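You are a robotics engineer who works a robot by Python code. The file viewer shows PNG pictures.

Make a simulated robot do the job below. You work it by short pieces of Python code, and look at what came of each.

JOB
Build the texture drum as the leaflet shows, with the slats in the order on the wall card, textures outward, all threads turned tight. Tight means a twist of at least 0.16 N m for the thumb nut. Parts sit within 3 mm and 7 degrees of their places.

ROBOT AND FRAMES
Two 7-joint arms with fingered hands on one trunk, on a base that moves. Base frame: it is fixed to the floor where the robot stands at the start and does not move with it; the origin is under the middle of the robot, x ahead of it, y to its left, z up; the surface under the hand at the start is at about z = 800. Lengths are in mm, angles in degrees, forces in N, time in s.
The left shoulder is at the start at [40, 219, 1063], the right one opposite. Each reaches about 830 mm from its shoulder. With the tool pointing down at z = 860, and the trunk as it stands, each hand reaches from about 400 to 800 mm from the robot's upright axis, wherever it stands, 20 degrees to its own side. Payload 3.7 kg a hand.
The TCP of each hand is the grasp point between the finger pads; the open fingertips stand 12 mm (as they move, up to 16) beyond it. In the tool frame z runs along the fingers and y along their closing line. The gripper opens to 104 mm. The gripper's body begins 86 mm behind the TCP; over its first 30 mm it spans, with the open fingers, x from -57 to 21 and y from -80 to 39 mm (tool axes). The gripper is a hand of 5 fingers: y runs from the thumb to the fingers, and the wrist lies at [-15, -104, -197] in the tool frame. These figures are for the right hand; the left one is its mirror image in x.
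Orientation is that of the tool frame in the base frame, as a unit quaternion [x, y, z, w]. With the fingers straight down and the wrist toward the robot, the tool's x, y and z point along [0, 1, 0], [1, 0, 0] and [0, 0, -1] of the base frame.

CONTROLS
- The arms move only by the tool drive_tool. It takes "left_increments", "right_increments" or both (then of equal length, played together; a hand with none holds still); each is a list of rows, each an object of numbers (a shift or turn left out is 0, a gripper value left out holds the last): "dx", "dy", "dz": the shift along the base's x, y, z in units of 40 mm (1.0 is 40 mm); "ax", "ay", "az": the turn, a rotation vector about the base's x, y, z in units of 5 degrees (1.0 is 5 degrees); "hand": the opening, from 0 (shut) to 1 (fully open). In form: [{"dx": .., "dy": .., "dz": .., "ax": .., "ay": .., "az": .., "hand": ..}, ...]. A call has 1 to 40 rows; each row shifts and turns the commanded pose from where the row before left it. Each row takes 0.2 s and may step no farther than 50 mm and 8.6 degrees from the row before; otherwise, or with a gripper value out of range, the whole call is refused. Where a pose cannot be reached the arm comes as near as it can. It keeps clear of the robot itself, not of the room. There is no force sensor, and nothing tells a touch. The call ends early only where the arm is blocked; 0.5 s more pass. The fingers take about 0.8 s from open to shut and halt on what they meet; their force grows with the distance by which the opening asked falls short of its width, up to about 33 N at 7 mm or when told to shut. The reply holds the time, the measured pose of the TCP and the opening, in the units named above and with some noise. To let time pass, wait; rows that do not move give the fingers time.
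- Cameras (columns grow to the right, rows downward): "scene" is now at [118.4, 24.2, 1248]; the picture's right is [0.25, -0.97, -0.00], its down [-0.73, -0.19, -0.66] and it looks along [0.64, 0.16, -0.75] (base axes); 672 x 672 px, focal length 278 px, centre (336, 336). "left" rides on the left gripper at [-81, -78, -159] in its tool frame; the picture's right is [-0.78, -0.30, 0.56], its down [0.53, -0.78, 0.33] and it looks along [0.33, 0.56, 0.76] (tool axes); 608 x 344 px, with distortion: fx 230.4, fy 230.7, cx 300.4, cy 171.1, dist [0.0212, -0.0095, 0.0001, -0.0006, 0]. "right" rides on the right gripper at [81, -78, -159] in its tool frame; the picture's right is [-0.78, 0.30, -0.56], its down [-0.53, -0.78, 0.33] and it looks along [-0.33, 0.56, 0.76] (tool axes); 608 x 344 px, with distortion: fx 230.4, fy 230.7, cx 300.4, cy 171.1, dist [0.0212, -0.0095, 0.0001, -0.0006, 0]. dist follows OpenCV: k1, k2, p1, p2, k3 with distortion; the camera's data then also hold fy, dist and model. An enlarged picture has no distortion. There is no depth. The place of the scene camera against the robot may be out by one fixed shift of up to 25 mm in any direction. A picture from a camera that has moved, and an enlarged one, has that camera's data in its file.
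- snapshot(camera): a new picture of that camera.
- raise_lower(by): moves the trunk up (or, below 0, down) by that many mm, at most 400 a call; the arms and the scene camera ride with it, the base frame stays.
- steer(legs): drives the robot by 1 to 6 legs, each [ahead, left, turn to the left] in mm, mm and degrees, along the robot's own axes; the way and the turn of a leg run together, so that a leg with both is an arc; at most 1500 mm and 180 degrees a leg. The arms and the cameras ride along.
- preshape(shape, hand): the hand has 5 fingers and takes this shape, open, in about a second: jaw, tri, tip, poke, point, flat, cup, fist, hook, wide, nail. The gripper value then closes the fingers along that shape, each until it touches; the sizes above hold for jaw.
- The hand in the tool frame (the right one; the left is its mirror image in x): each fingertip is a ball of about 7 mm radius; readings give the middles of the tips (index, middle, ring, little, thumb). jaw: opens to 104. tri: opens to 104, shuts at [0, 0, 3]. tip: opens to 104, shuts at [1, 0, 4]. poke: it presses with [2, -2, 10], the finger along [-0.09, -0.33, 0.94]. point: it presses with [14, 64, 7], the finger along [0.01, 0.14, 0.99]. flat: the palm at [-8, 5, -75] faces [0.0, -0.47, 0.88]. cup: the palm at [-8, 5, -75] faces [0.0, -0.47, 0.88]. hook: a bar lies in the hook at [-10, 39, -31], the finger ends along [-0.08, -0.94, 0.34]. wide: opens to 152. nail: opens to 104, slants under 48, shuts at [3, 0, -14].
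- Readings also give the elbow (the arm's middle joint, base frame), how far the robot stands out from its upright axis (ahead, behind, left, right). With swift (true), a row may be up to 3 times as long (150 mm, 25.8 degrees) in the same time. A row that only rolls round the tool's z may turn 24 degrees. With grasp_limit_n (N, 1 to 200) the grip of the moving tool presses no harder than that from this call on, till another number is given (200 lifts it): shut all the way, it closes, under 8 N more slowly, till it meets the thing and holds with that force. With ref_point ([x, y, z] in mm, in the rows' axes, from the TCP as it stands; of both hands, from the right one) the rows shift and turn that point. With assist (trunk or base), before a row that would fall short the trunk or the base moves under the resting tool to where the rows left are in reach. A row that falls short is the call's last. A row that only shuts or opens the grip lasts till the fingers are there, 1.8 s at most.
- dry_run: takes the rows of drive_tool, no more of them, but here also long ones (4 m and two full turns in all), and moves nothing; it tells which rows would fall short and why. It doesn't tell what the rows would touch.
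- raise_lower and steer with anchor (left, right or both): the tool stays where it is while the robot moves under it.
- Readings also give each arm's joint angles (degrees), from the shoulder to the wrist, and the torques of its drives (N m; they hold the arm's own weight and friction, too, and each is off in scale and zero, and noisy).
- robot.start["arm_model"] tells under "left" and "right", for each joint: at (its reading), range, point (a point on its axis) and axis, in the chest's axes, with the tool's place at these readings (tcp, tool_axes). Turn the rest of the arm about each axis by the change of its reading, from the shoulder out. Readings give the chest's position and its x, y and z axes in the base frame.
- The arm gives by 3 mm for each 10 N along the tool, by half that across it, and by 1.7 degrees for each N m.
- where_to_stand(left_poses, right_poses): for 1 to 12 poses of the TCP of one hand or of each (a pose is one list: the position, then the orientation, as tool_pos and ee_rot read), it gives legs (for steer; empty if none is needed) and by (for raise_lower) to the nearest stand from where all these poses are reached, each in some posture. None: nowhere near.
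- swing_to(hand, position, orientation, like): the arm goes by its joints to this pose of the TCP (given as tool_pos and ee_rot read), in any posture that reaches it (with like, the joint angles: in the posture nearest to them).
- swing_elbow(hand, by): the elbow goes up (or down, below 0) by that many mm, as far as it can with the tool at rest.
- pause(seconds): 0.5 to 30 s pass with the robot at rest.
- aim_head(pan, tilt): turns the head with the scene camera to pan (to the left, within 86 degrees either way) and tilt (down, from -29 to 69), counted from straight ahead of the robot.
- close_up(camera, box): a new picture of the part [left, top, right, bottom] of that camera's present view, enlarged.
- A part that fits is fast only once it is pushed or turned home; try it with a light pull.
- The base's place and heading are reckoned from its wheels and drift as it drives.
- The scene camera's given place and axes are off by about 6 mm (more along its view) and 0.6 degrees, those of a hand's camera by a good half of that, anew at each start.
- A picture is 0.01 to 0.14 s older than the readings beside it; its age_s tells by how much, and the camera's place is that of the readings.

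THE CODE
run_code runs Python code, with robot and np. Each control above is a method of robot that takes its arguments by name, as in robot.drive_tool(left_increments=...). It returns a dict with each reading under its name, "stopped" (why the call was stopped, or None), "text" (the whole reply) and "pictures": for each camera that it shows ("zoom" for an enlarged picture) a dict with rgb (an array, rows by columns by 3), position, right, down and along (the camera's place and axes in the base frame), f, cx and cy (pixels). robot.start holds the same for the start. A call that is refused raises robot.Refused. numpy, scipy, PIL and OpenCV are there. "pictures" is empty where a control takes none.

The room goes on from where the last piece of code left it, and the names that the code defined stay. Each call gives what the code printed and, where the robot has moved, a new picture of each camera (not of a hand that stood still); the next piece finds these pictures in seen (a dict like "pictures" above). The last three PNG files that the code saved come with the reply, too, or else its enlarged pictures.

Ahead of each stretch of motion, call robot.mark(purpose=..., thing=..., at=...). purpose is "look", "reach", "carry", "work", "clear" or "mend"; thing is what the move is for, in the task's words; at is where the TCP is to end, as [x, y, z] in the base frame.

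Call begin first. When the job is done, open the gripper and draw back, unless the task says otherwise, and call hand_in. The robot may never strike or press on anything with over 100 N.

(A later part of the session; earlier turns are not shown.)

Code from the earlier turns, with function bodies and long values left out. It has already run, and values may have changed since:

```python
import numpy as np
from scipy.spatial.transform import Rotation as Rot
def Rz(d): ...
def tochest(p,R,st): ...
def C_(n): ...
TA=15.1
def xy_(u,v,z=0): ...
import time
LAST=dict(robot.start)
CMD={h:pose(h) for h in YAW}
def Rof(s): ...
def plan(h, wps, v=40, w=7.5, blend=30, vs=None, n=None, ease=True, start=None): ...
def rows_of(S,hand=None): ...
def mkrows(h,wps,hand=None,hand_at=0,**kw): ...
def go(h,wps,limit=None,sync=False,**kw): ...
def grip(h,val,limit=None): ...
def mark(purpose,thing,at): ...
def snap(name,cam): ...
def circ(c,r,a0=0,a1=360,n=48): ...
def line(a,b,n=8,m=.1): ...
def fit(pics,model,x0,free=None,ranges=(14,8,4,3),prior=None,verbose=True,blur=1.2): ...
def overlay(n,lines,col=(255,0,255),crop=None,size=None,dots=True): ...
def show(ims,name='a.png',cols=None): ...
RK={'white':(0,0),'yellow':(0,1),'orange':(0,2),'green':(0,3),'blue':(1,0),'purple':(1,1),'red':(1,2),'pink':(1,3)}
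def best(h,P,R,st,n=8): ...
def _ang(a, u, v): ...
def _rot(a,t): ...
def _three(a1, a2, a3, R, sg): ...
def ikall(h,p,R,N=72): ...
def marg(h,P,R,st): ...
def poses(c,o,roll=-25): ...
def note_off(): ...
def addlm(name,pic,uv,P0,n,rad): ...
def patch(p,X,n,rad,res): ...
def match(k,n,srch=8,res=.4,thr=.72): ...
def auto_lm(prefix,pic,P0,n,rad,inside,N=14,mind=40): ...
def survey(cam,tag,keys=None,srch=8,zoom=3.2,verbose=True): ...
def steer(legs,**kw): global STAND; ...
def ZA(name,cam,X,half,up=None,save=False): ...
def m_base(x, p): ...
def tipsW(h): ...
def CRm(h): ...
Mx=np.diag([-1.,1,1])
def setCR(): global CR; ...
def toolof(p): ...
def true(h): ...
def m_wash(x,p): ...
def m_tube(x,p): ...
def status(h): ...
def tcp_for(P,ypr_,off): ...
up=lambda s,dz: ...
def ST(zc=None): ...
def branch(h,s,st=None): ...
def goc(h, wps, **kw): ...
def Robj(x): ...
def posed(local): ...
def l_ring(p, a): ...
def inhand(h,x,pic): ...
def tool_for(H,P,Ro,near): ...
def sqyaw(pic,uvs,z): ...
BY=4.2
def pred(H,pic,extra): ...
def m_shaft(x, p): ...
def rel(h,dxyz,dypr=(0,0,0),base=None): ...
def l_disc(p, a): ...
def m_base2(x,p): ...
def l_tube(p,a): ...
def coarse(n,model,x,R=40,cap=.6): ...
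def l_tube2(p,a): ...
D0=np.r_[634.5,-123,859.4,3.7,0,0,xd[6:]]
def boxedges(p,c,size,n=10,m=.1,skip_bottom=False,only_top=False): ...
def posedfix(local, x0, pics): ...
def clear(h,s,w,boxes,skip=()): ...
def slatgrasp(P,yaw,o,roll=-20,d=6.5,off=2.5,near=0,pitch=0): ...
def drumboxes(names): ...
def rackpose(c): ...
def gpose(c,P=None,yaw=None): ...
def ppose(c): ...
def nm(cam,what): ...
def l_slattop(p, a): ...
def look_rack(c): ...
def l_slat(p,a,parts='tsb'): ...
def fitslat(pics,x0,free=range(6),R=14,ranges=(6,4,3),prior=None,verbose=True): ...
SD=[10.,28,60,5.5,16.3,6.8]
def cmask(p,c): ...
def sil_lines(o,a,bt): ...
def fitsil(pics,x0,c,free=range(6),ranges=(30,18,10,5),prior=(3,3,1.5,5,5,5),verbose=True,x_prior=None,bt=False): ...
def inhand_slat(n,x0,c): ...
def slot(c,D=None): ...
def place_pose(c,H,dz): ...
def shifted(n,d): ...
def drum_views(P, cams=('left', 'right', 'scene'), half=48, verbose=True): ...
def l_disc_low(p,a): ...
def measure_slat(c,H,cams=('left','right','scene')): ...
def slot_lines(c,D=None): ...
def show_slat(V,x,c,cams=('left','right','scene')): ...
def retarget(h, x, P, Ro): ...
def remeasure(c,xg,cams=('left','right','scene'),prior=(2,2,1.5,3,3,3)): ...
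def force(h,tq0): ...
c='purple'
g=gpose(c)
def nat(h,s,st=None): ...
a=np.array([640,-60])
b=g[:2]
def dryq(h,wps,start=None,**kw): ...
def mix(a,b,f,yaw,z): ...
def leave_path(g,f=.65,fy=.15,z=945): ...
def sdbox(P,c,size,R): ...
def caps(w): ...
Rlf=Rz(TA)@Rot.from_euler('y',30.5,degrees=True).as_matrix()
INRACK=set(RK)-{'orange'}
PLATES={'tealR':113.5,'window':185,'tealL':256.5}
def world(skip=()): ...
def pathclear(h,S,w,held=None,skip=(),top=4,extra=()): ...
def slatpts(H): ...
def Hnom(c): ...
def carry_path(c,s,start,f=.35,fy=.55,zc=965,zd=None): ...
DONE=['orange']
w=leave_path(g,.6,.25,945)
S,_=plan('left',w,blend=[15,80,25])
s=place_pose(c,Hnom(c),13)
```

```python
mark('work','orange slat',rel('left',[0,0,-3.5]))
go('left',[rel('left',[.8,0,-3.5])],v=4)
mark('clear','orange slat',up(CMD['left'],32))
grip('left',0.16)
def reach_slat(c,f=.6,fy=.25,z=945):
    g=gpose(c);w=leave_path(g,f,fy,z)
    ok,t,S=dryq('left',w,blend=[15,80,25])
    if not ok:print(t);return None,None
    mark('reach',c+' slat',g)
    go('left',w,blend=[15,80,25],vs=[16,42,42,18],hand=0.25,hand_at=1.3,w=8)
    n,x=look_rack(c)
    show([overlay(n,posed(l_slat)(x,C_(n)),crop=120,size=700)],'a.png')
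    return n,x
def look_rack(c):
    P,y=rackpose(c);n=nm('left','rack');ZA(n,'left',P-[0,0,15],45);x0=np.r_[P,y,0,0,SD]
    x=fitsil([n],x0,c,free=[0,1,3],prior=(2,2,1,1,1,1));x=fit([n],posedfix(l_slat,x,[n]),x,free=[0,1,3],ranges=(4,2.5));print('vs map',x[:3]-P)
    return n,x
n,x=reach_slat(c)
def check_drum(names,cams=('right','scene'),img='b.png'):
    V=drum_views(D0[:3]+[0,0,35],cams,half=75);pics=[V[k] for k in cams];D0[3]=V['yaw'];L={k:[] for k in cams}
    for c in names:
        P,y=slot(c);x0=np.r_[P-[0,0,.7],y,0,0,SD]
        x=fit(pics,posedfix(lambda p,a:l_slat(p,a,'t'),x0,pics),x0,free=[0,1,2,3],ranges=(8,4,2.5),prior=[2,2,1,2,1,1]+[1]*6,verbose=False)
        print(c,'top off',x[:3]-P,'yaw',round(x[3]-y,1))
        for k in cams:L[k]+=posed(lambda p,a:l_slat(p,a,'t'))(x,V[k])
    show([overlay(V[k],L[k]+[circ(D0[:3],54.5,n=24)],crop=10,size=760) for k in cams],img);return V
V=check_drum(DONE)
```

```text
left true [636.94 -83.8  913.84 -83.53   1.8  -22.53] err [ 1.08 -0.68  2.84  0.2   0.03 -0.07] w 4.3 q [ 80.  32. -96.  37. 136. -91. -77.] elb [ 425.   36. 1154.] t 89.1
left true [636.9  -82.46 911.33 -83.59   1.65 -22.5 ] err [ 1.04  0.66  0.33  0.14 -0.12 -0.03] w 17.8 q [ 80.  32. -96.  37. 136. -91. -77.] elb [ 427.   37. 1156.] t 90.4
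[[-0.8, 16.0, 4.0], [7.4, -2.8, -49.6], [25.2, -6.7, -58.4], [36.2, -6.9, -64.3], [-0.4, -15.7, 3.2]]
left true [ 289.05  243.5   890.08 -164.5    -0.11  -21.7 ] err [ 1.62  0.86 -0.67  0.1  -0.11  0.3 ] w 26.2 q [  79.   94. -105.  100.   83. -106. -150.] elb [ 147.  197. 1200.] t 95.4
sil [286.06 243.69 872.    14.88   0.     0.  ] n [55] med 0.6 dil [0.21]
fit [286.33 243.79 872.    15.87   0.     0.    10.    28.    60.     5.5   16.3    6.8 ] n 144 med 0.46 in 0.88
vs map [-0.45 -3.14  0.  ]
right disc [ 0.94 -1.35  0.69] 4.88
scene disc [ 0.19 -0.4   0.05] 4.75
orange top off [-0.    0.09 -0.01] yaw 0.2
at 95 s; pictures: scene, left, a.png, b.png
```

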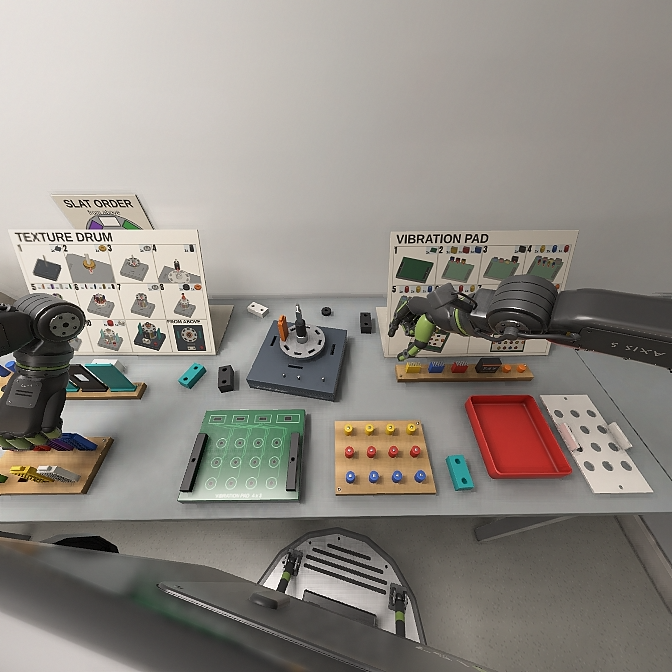

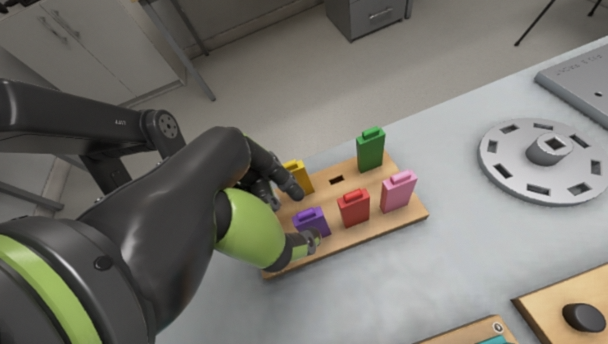

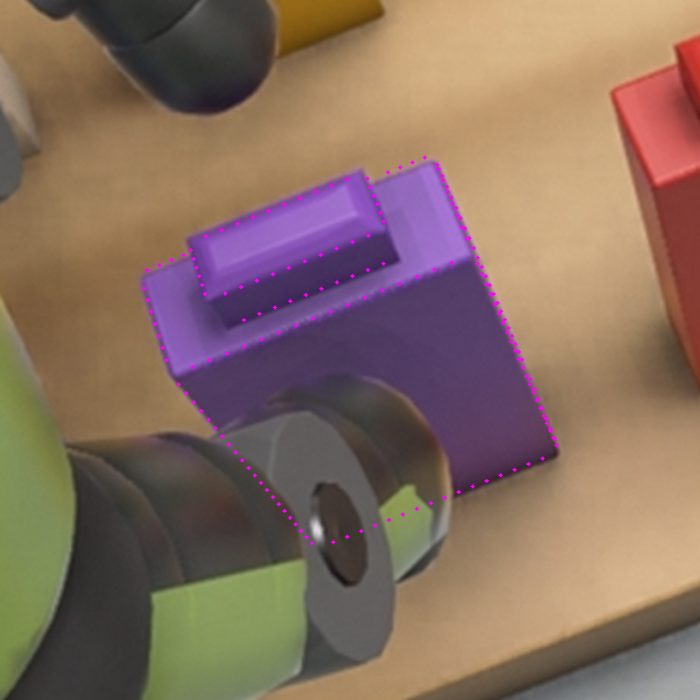

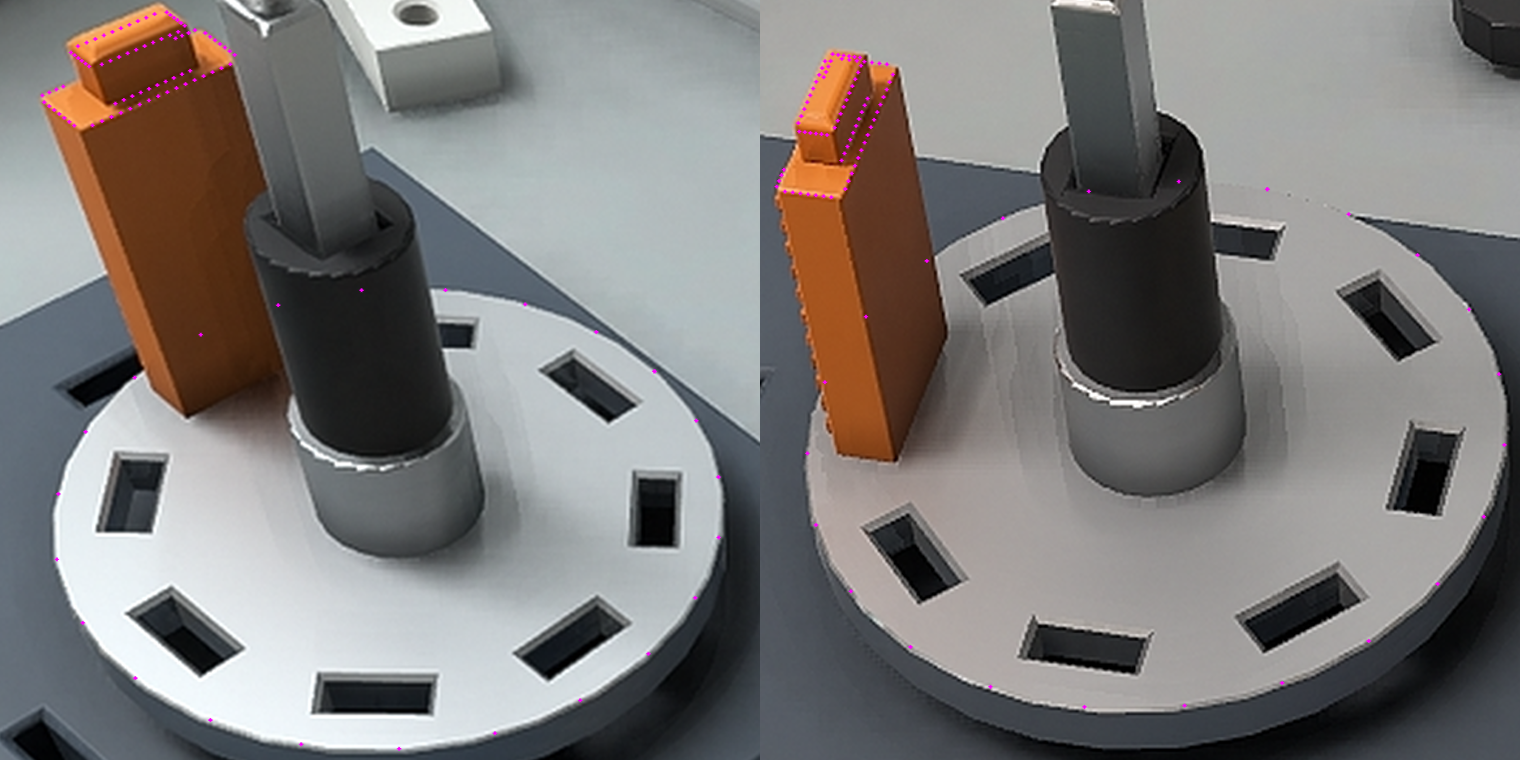

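```python
def pick_slat(c,x):
    g=gpose(c,x[:3],x[3]+2)
    goc('left',[g],v=9)
    grip('left',0,limit=22)
    n=nm('left','grip');ZA(n,'left',x[:3]-[0,0,15],45)
    x0=x.copy();x0[2]+=.5
    x2=inhand_slat(n,x0,c);H=inhand('left',x2,n);print('inhand',H[0],'nominal',Hnom(c)[0])
    INRACK.discard(c)
    show([overlay(n,posed(l_slat)(x2,C_(n)),crop=60,size=600)],'b.png')
    return H
def hover_pose(c,H,dz=14,out=2.0):
    s=place_pose(c,H,dz);s[:3]+=Rz(slot(c)[1]+180)@[out,0,0];return s
def find_carry(c,H,cands=None,zd=None):
    s=hover_pose(c,H);best=None
    for f,fy in cands or[(.3,.55),(.4,.6),(.25,.6),(.5,.7),(.5,.5),(.3,.3)]:
        w=carry_path(c,s,CMD['left'],f,fy,zd=zd);w=[up(CMD['left'],14)]+w;bl=[3,50,80,40,8]
        ok,t,_=dryq('left',w+[up(s,-17)],blend=bl+[1]);S,_=plan('left',w,blend=bl)
        cl=pathclear('left',S,8,slatpts(H),skip=('table',));print(f,fy,t,cl)
        if ok and cl[0][0]>1.0:return w,bl
    return None,None
def carry_slat(c,H,w,bl):
    mark('carry',c+' slat',place_pose(c,H,0))
    vs=[8,28,42,42,25,10] if len(w)==6 else [8,28]+[42]*(len(w)-4)+[25,10]
    r=go('left',w,blend=bl,vs=vs,w=8)
    n=nm('left','t');snap(n,'left');x0=pred(H,n,SD);return x0
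H=pick_slat(c,x)
w,bl=find_carry(c,H)
if w is not None:
    x0=carry_slat(c,H,w,bl);V,x=remeasure(c,x0)
```

```text
left true [ 286.45  239.08  870.24 -162.14    0.19  -22.22] err [0.89 0.41 0.83 0.08 0.09 0.08] w 26.2 q [  76.   92. -107.   98.   85. -102. -147.] elb [ 159.  198. 1198.] t 96.5
   miss [-0.73 -0.45  1.5  -0.01  0.19 -0.22]
left true [ 286.35  238.97  870.47 -162.14    0.2   -22.19] err [0.79 0.3  1.05 0.08 0.1  0.12] w 4.5 q [  76.   92. -107.   98.   85. -102. -147.] elb [ 159.  198. 1198.] t 98.0
[[-2.1, 8.3, 3.6], [8.4, -1.8, -53.3], [25.3, -6.6, -59.6], [36.3, -7.8, -66.5], [-0.1, -12.4, 2.4]]
sil [286.8  244.01 872.5   12.59  -0.79   1.41] n [61] med 0.45 dil [1.24]
fit [286.63 244.01 872.5   12.84  -0.6    1.3   10.    28.    60.     5.5   16.3    6.8 ] n 148 med 0.69 in 0.88
inhand [-5.13 -1.8  -0.11] nominal [-5.22 -0.5  -1.4 ]
0.3 0.55 every row is in reach [(3.0, 'thread', 5, 33.0), (4.5, 'orange', 99, 33.0), (6.0, 'r_blueT', 10, 0.0), (6.9, 'disc', 99, 33.0)]
left true [663.79 -85.44 929.58  54.99  -1.2  -22.23] err [ 3.03 -1.04 -1.73  0.16  0.02  0.13] w 4.6 q [ 37.  37. -36. 108.  14. -96.  96.] elb [ 320.   59. 1011.] t 106.0
left disc [ 0.17 -2.87 -0.55] 4.83
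right disc [ 0.88 -1.34  0.78] 4.88
scene disc [-0.49 -0.63  0.78] 4.8
sil [ 665.71  -88.33  935.71 -128.51   -1.41    1.73] n [53, 34, 49] med 0.72 dil [ 0.98 -0.74 -1.59]
fit [ 665.96  -88.19  935.72 -128.31   -1.85    1.92   10.     28.     60.      5.5    16.3     6.8 ] n 413 med 0.57 in 0.88
tenon tip - slot [ 1.42 -0.27  9.59] top [ 3.65  1.89 16.32] yaw 1.9 tilt [-1.85  1.92]
at 106 s; pictures: scene, left, b.png, a.png
```

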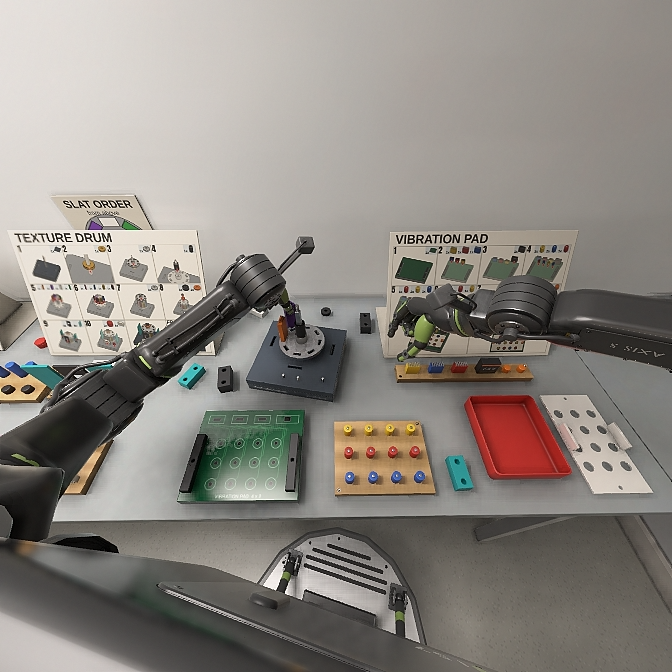

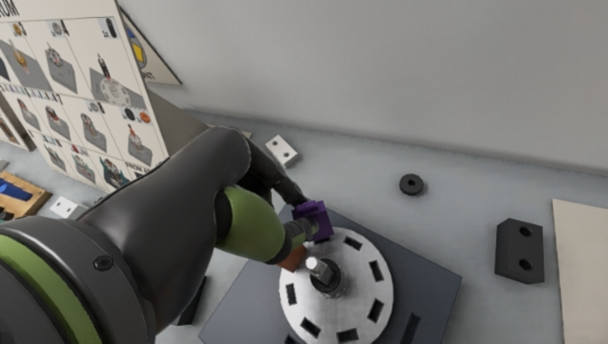

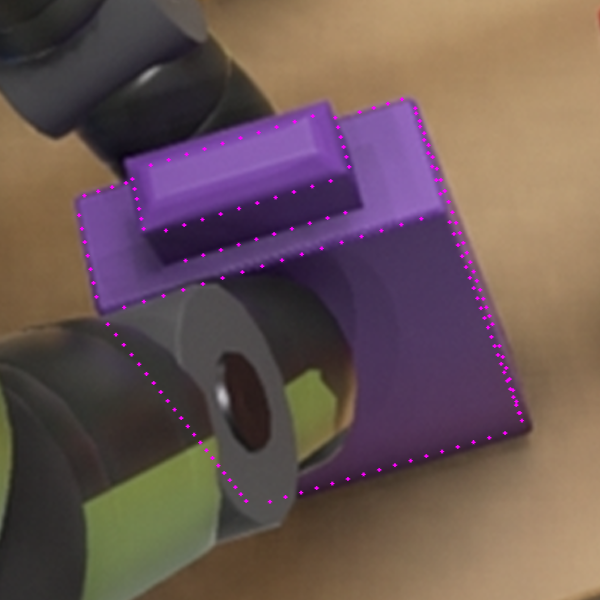

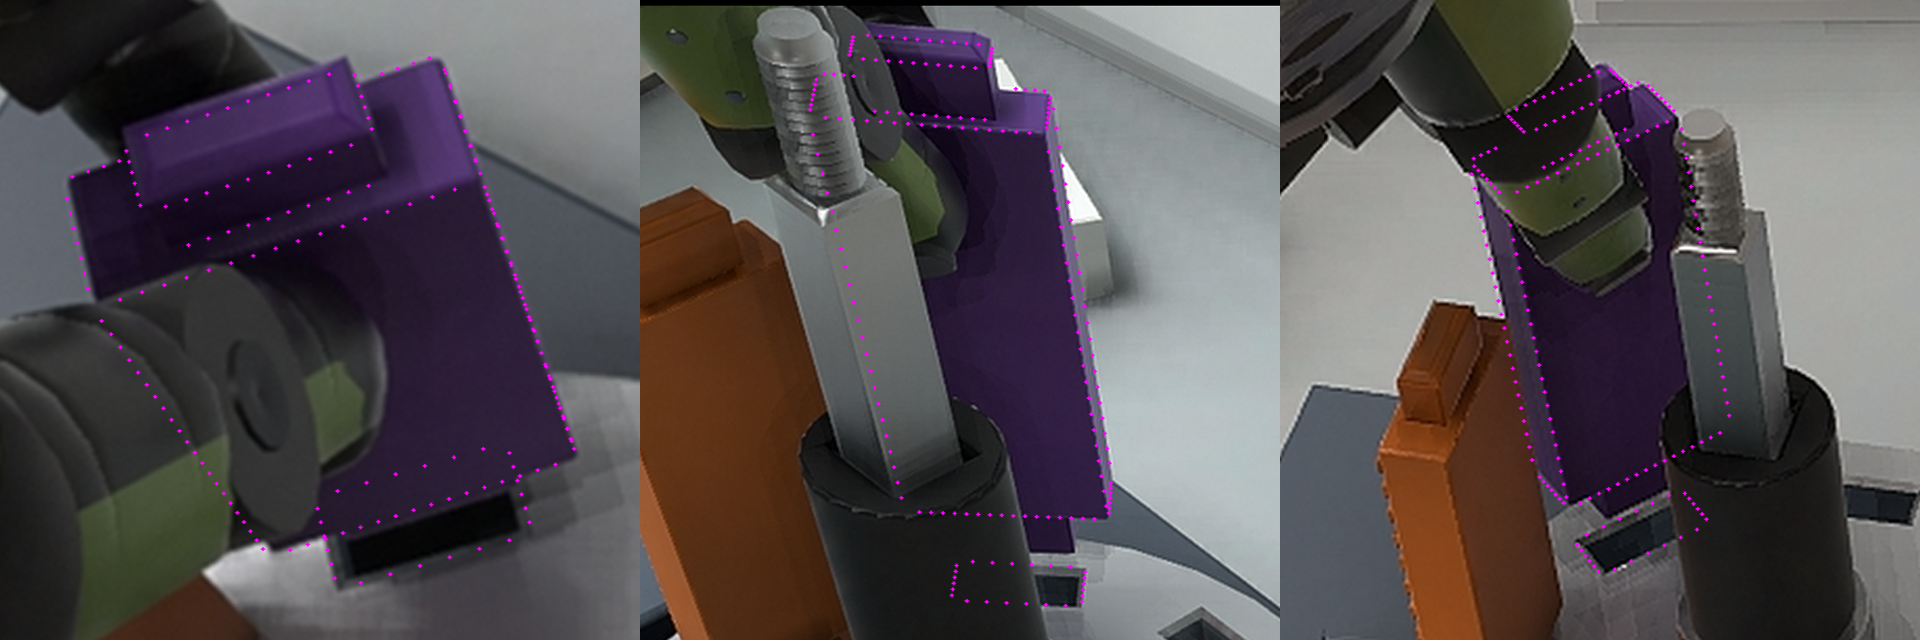

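```python
def insert_slat(c,x,press=2.0,cams=('left','right','scene'),yawgain=.7):
    P,y=slot(c);x=x.copy();dy=(x[3]-y+180)%360-180;x[3]=y+dy*yawgain
    s=retarget('left',x,P+[0,0,-.5],Rz(y));tq0=np.array(LAST['left_joint torques'])
    mark('work',c+' slat',s)
    go('left',[up(s,11.5),up(s,8),up(s,-press)],v=8,vs=[5,4,3.5],blend=2,w=4)
    print('F',force('left',tq0),LAST['left_fingertips'])
    return remeasure(c,np.r_[P+[0,0,-.5],y,0,0,SD],cams=cams)
V,x=insert_slat(c,x)
```

```text
left true [658.4  -85.32 914.04  53.58   1.3  -22.91] err [ 1.05  0.7   1.59  0.06 -0.1  -0.05] w 4.6 q [ 34.  37. -38. 109.  11. -92.  97.] elb [ 309.   65. 1000.] t 107.4
F [1.01 0.13 2.13] [[-1.1, 7.6, 3.9], [7.6, -2.3, -58.2], [25.1, -3.6, -65.2], [37.1, -6.1, -70.4], [-1.1, -12.3, 2.8]]
left disc [-1.46 -0.86  0.42] 4.74
right disc [ 0.88 -0.91  0.36] 4.81
scene disc [-0.14 -0.58  0.11] 5.33
sil [661.62 -91.14 919.14 233.46   0.41   0.15] n [48, 38, 34] med 0.83 dil [ 1.2  -0.15 -0.99]
fit [661.48 -91.11 919.   230.54   0.83  -0.5   10.    28.    60.     5.5   16.3    6.8 ] n 330 med 0.73 in 0.84
tenon tip - slot [-0.25 -0.08 -7.19] top [-0.83 -1.04 -0.4 ] yaw 0.7 tilt [ 0.83 -0.5 ]
at 107 s; pictures: scene, left, a.png
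```

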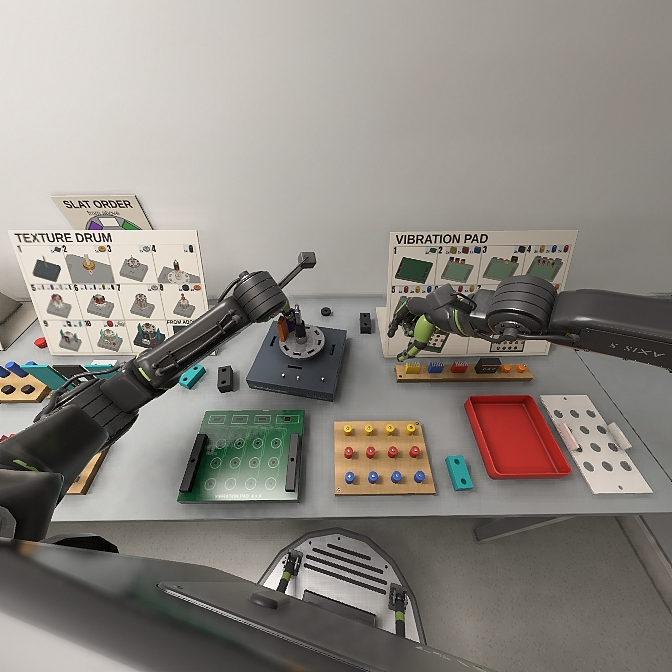

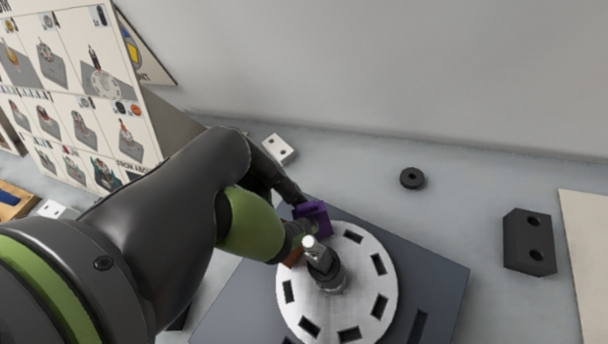

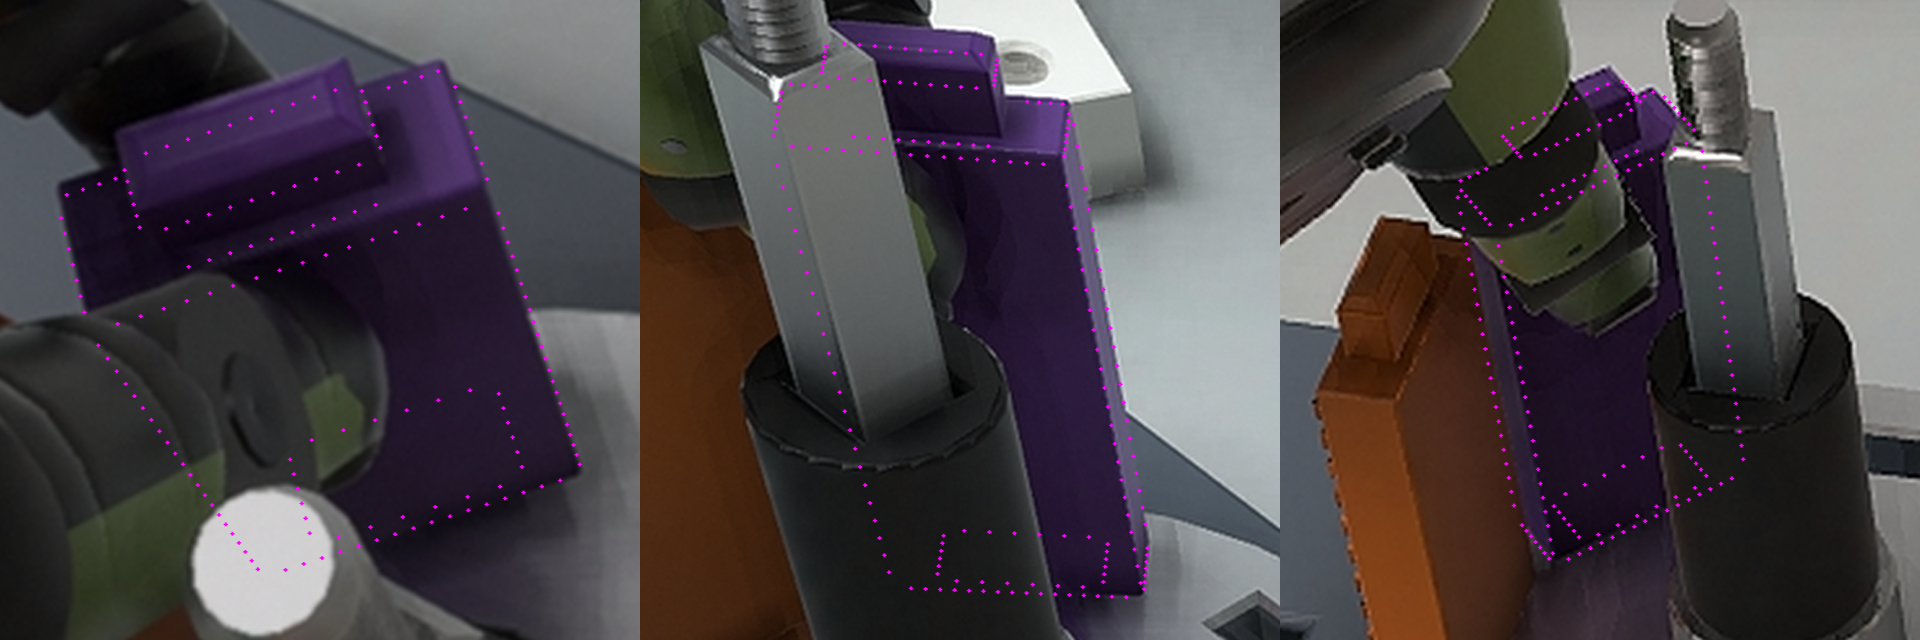

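```python
import inspect
from PIL import Image
r=robot.snapshot(camera='scene');Image.fromarray(r['pictures']['scene']['rgb']).resize((1100,1100),Image.LANCZOS).save('a.png')
```

```text
at 107 s; pictures: a.png
```

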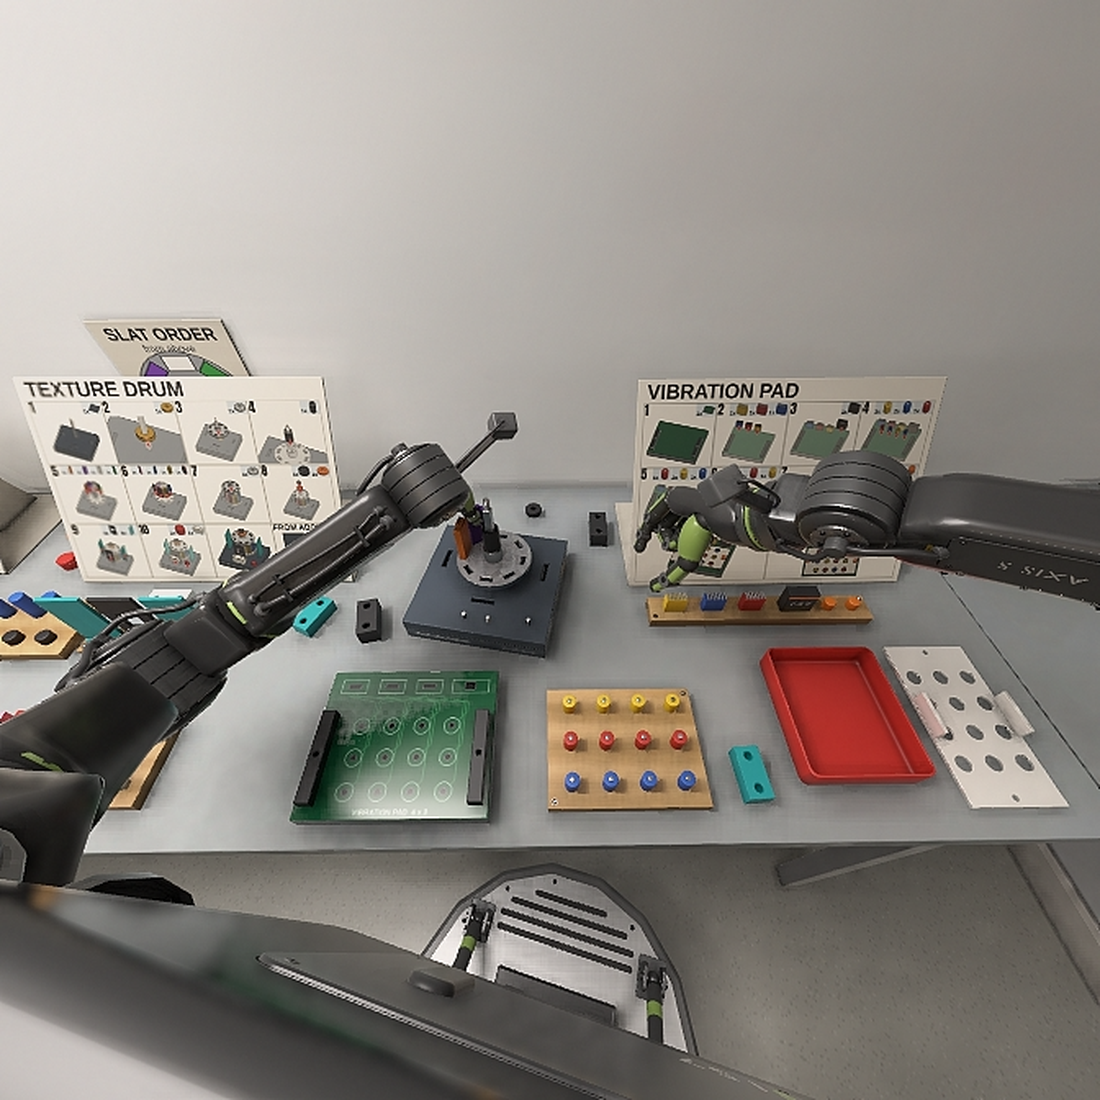

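```python
DONE.append('purple')
c='white';g=gpose(c);print(g,ppose(c));print(branch('left',g));print(branch('left',ppose(c)))
for f,fy in[(.6,.25),(.65,.15),(.7,.3),(.5,.3),(.75,.5)]:
    w=leave_path(g,f,fy,945)
    ok,t,S=dryq('left',w,blend=[15,80,25]);S,_=plan('left',w,blend=[15,80,25],vs=[16,42,42,18],w=8)
    print(f,fy,len(S),t,pathclear('left',S[1:],18,skip=('table',)))
```

```text
[ 244.45  185.06  868.75 -164.6     0.    -22.  ] [ 677.58 -115.04  916.15    4.82    0.    -22.  ]
d 365 m 30 [-15 104 -32 114 -88  83  43] | m 30 [ -15  104  -32  114   92  -83 -137]
d 437 m 44 [  79   56  -96   96 -120   37 -114] | m 48 [ 35  41 -30  96  47 -66  40]
0.6 0.25 34 every row is in reach [(4.0, 'spacer', 6, 0.0), (4.1, 'purple', 0, 0.0), (5.5, 'shaft', 4, 0.0), (5.6, 'purpleT', 0, 0.0)]
0.65 0.15 37 every row is in reach [(4.0, 'spacer', 6, 0.0), (4.1, 'purple', 0, 0.0), (5.5, 'shaft', 4, 0.0), (5.6, 'purpleT', 0, 0.0)]
0.7 0.3 34 every row is in reach [(4.0, 'spacer', 6, 0.0), (4.1, 'purple', 0, 0.0), (5.5, 'shaft', 4, 0.0), (5.6, 'purpleT', 0, 0.0)]
0.5 0.3 34 every row is in reach [(3.9, 'spacer', 6, 0.0), (4.0, 'purple', 0, 0.0), (5.5, 'shaft', 4, 0.0), (5.6, 'purpleT', 0, 0.0)]
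0.75 0.5 33 every row is in reach [(4.1, 'spacer', 6, 0.0), (4.2, 'purple', 0, 0.0), (5.6, 'purpleT', 0, 0.0), (5.6, 'shaft', 4, 0.0)]
(h, wps, v=40, w=7.5, blend=30, vs=None, n=None, ease=True, start=None)
at 107 s; pictures: scene
```

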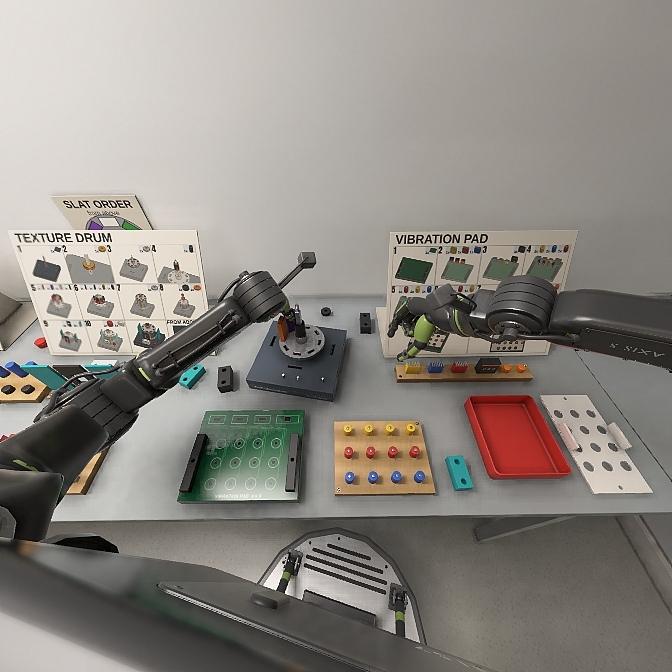

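```python
w=leave_path(g,.6,.25,955);S,_=plan('left',w,blend=[15,80,25],vs=[16,42,42,18],w=8)
print(pathclear('left',S[2:],18,skip=('table',),top=9))
mark('clear','purple slat',w[0]);grip('left',0.16)
n,x=reach_slat(c,.6,.25,955)
check_drum(DONE)
```

```text
[(6.3, 'orangeT', 3, 0.7), (7.7, 'r_whiteT', 3, 31.0), (10.5, 'shaft', 4, 0.0), (10.9, 'purpleT', 0, 0.0), (11.1, 'r_white', 3, 31.0), (11.8, 'orange', 3, 0.0), (11.8, 'thread', 4, 0.0), (13.0, 'purple', 0, 0.0), (16.2, 'spacer', 6, 0.0)]
left true [658.57 -85.44 912.79  53.45   1.12 -22.84] err [ 1.21  0.59  0.35 -0.08 -0.28  0.02] w 16.8 q [ 34.  38. -38. 109.  11. -92.  97.] elb [ 309.   65. 1005.] t 109.4
[[-1.1, 14.9, 3.8], [8.5, -4.2, -47.1], [25.1, -6.5, -56.3], [37.0, -8.9, -62.2], [-0.5, -15.6, 2.0]]
left true [ 245.17  187.01  890.57 -164.48    0.18  -21.73] err [ 0.72  1.96 -0.18  0.12  0.18  0.27] w 25.1 q [-26. 119. -29. 116. -76.  70.  40.] elb [ 232.  163. 1327.] t 116.9
sil [243.06 187.19 872.    15.79   0.     0.  ] n [36] med 0.42 dil [1.03]
fit [243.09 187.35 872.    15.3    0.     0.    10.    28.    60.     5.5   16.3    6.8 ] n 151 med 0.58 in 0.83
vs map [-0.71 -2.    0.  ]
right disc [ 0.68 -1.44  0.73] 4.99
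scene disc [-0.66 -0.68  0.63] 4.96
orange top off [ 0.05  0.04 -0.08] yaw 0.1
purple top off [-0.37 -0.58 -0.06] yaw -0.0
at 117 s; pictures: scene, left, a.png, b.png
```

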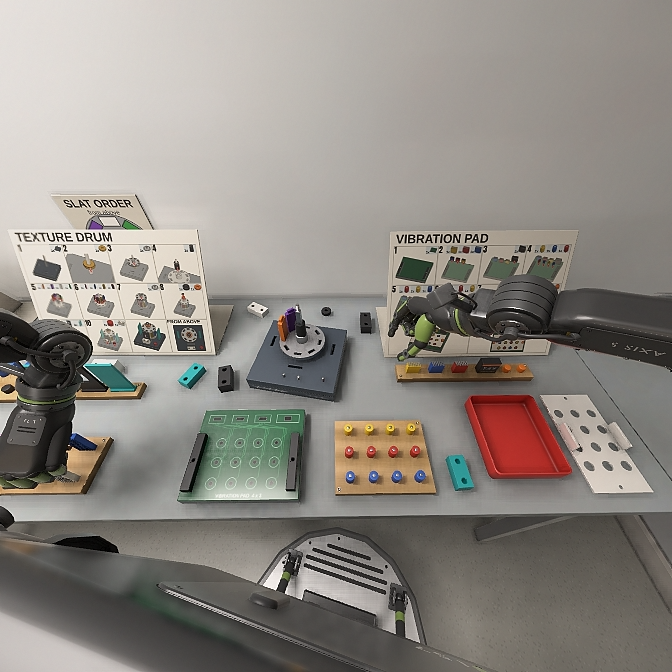

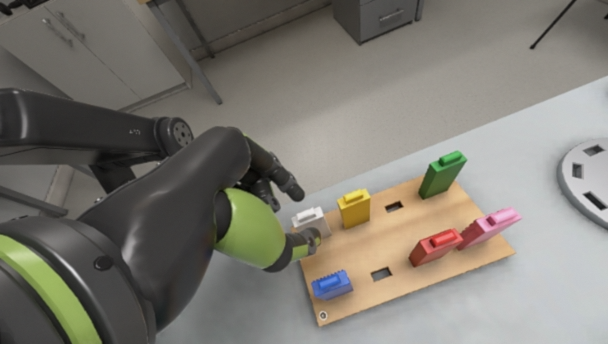

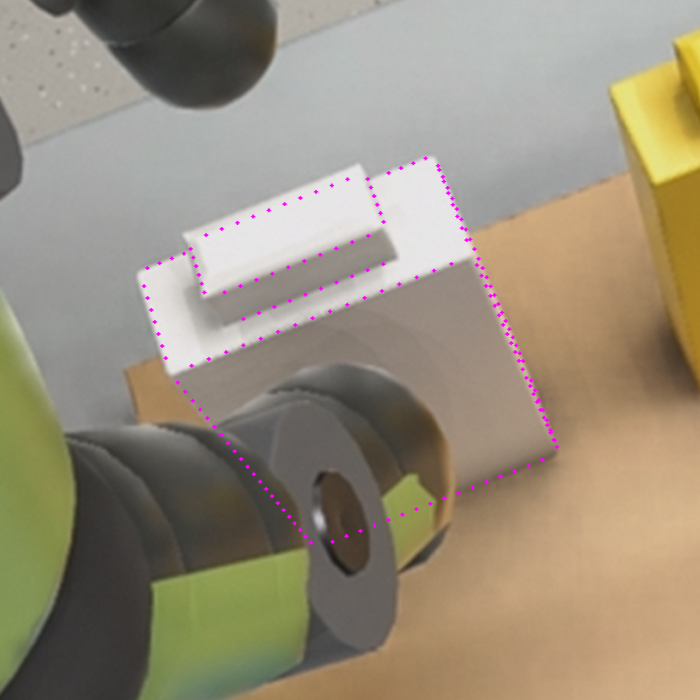

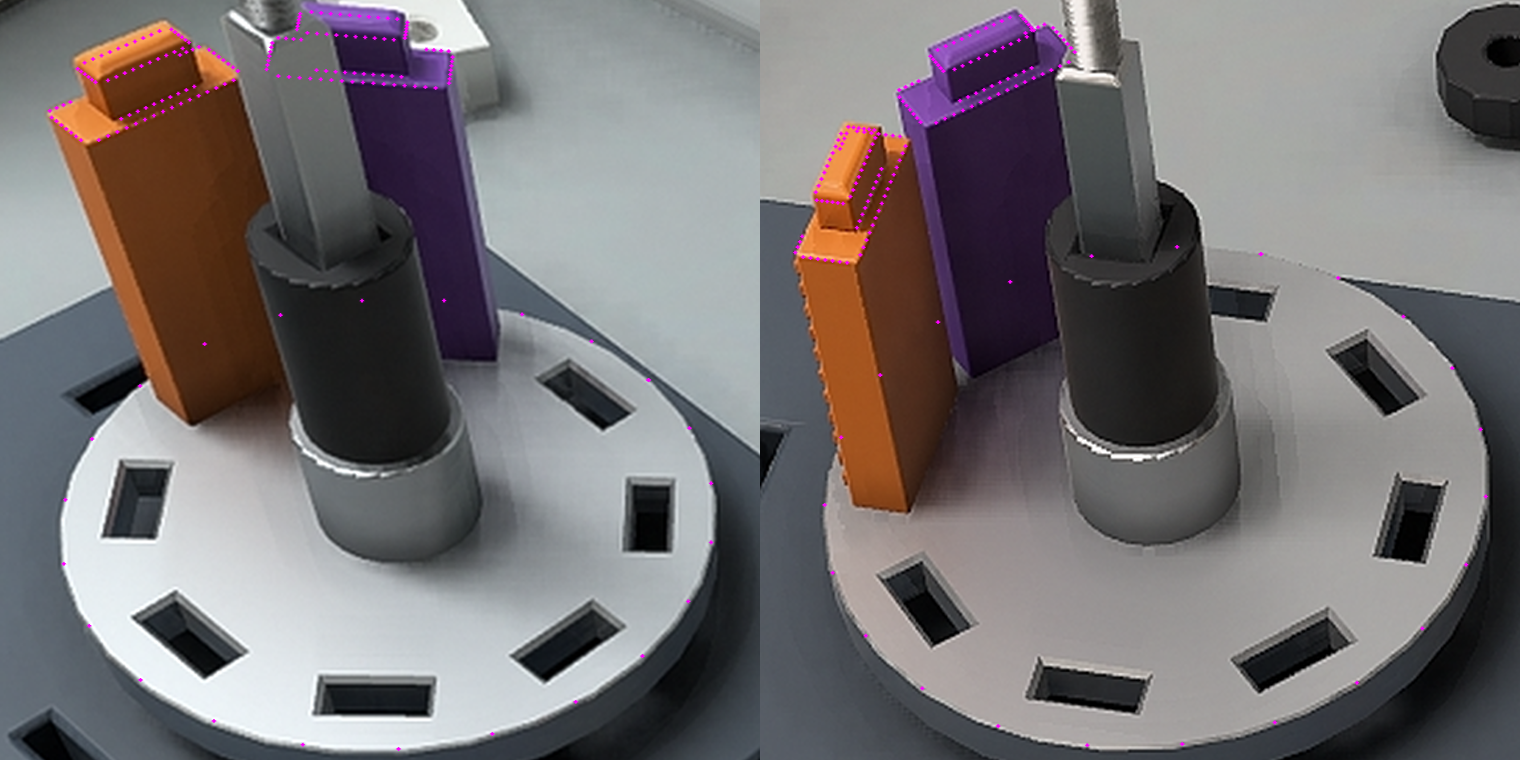

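```python
H=pick_slat(c,x)
s=hover_pose(c,H);print(s)
w,bl=find_carry(c,H)
```

```text
left true [ 243.66  181.94  869.55 -163.08    0.11  -22.13] err [ 0.49  0.82  0.63 -0.26  0.29  0.15] w 25.1 q [-32. 115. -24. 115. -79.  70.  43.] elb [ 233.  173. 1303.] t 118.0
   miss [-0.23 -1.14  0.81 -0.38  0.11 -0.13]
left true [ 243.56  181.95  869.47 -163.07    0.12  -22.1 ] err [ 0.39  0.82  0.55 -0.25  0.3   0.17] w 6.9 q [-32. 115. -24. 115. -79.  70.  43.] elb [ 233.  173. 1303.] t 119.5
[[-0.8, 6.7, 3.7], [8.3, -4.1, -52.0], [25.5, -7.0, -59.9], [36.2, -7.9, -66.1], [0.8, -12.0, 1.5]]
sil [243.39 185.81 872.5   13.5   -6.46  22.33] n [77] med 0.1 dil [2.51]
fit [243.62 185.81 872.5   13.5   -6.28  23.05  10.    28.    60.     5.5   16.3    6.8 ] n 96 med 0.21 in 0.9
inhand [-4.55 -1.18 -1.42] nominal [-5.22 -0.5  -1.4 ]
[ 678.75 -115.43  930.2     8.56  -23.76  -21.36]
0.3 0.55 left hand would fall short: row 24, 25, 26 (row 24: joint 2, 7 at its end (1 is at the shoulder); short by 18.0 mm and 3.0 degrees; another posture of the arm reaches the last pose; with ass [(-4.7, 'purple', 99, 24.1), (-2.9, 'orange', 99, 23.4), (-1.8, 'purpleT', 99, 24.1), (-0.3, 'orangeT', 99, 23.4)]
0.4 0.6 left hand would fall short: row 24, 25, 26 (row 24: joint 2, 7 at its end (1 is at the shoulder); short by 20.0 mm and 4.0 degrees; another posture of the arm reaches the last pose; with ass [(-4.7, 'purple', 99, 24.1), (-4.5, 'orange', 99, 23.4), (-1.6, 'purpleT', 99, 24.1), (-0.9, 'orangeT', 99, 23.4)]
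0.25 0.6 left hand would fall short: row 25, 26, 27 (row 25: joint 2, 7 at its end (1 is at the shoulder); short by 18.0 mm and 3.0 degrees; another posture of the arm reaches the last pose; with ass [(-4.9, 'orange', 99, 24.8), (-4.2, 'purple', 99, 25.1), (-1.8, 'purpleT', 99, 25.1), (-1.0, 'orangeT', 99, 24.8)]
0.5 0.7 left hand would fall short: row 24, 25, 26 (row 24: joint 2, 7 at its end (1 is at the shoulder); short by 18.0 mm and 3.0 degrees; another posture of the arm reaches the last pose; with ass [(-4.7, 'purple', 99, 24.4), (-3.9, 'orange', 99, 23.4), (-1.4, 'orangeT', 99, 23.4), (0.2, 'purpleT', 99, 24.4)]
0.5 0.5 left hand would fall short: row 24, 25, 26 (row 24: joint 2, 7 at its end (1 is at the shoulder); short by 27.0 mm and 8.0 degrees; another posture of the arm reaches the last pose; with ass [(-4.8, 'purple', 99, 23.1), (-4.4, 'orange', 99, 21.8), (-1.4, 'orangeT', 99, 21.8), (1.5, 'purpleT', 99, 23.1)]
0.3 0.3 left hand would fall short: row 24, 25, 26 (row 24: joint 2, 7 at its end (1 is at the shoulder); short by 27.0 mm and 8.0 degrees; another posture of the arm reaches the last pose; with ass [(-4.9, 'purple', 99, 23.1), (-4.5, 'orange', 99, 21.8), (-1.7, 'orangeT', 99, 21.8), (-0.8, 'purpleT', 99, 23.1)]
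at 120 s; pictures: scene, left, b.png
```

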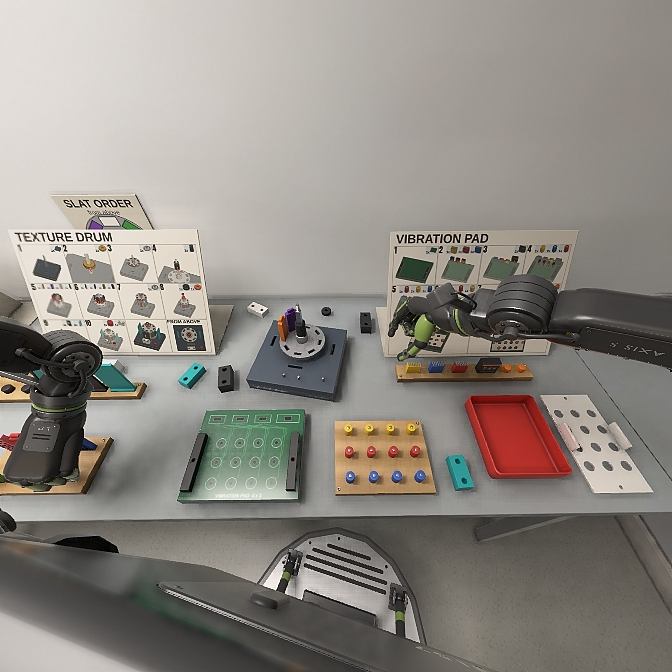

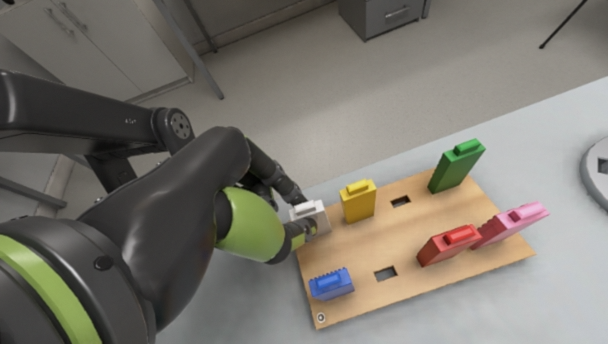

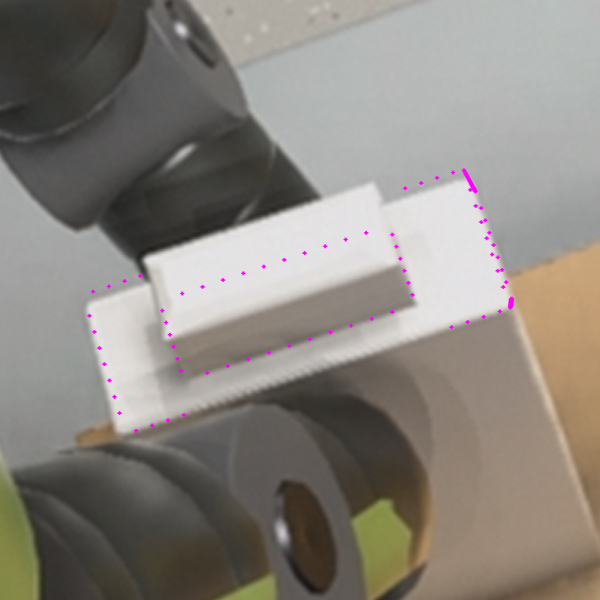

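```python
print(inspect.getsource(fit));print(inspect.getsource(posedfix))
n=nm('left','grip');ZA(n,'left',x[:3]-[0,0,15],45)
x0=x.copy();x0[2]+=.5;x0[:2]=[243.5,185.8]
x2=fit([n],posedfix(l_slat,x0,[n]),x0,free=[0,1,3,4,5],ranges=(14,8,4,2.5),prior=[1,1,.4,2,.7,.7]+[1]*6)
H=inhand('left',x2,n);print(H[0],Hnom(c)[0])
show([overlay(n,posed(l_slat)(x2,C_(n)),crop=60,size=800)],'b.png')
```

```text
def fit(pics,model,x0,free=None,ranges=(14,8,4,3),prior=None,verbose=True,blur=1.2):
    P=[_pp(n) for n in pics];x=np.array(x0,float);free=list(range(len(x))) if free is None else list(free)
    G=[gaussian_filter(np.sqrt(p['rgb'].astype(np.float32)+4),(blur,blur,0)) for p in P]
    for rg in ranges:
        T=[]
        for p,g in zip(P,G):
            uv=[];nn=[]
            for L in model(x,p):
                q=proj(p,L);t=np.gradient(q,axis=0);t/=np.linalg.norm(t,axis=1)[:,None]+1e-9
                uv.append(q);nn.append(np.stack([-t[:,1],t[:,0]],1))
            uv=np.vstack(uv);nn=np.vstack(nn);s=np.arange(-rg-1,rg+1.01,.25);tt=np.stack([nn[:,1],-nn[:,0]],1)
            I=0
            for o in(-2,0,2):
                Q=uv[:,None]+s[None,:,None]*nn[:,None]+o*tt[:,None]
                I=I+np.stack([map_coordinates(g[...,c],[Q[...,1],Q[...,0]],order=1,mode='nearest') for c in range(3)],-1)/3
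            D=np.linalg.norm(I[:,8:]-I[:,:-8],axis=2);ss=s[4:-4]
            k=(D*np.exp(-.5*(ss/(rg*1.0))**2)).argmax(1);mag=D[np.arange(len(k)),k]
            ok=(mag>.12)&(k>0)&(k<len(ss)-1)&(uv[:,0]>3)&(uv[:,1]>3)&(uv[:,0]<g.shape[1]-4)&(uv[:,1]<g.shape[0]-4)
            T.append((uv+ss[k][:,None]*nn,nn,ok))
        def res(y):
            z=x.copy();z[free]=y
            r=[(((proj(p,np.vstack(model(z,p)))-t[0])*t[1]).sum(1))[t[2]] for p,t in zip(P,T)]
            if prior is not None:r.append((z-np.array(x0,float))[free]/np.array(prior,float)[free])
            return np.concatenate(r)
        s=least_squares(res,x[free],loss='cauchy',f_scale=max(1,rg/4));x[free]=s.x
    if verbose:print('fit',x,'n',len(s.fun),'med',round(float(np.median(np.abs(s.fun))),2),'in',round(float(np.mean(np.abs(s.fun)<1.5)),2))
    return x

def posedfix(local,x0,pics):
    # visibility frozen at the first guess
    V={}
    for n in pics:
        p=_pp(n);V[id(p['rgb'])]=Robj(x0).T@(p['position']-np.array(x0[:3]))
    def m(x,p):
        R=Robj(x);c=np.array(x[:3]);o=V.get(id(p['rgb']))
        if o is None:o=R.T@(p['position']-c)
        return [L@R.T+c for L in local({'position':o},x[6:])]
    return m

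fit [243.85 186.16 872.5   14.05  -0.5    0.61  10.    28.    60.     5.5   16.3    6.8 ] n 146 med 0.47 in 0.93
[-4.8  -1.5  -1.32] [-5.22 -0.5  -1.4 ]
at 120 s; pictures: b.png
```

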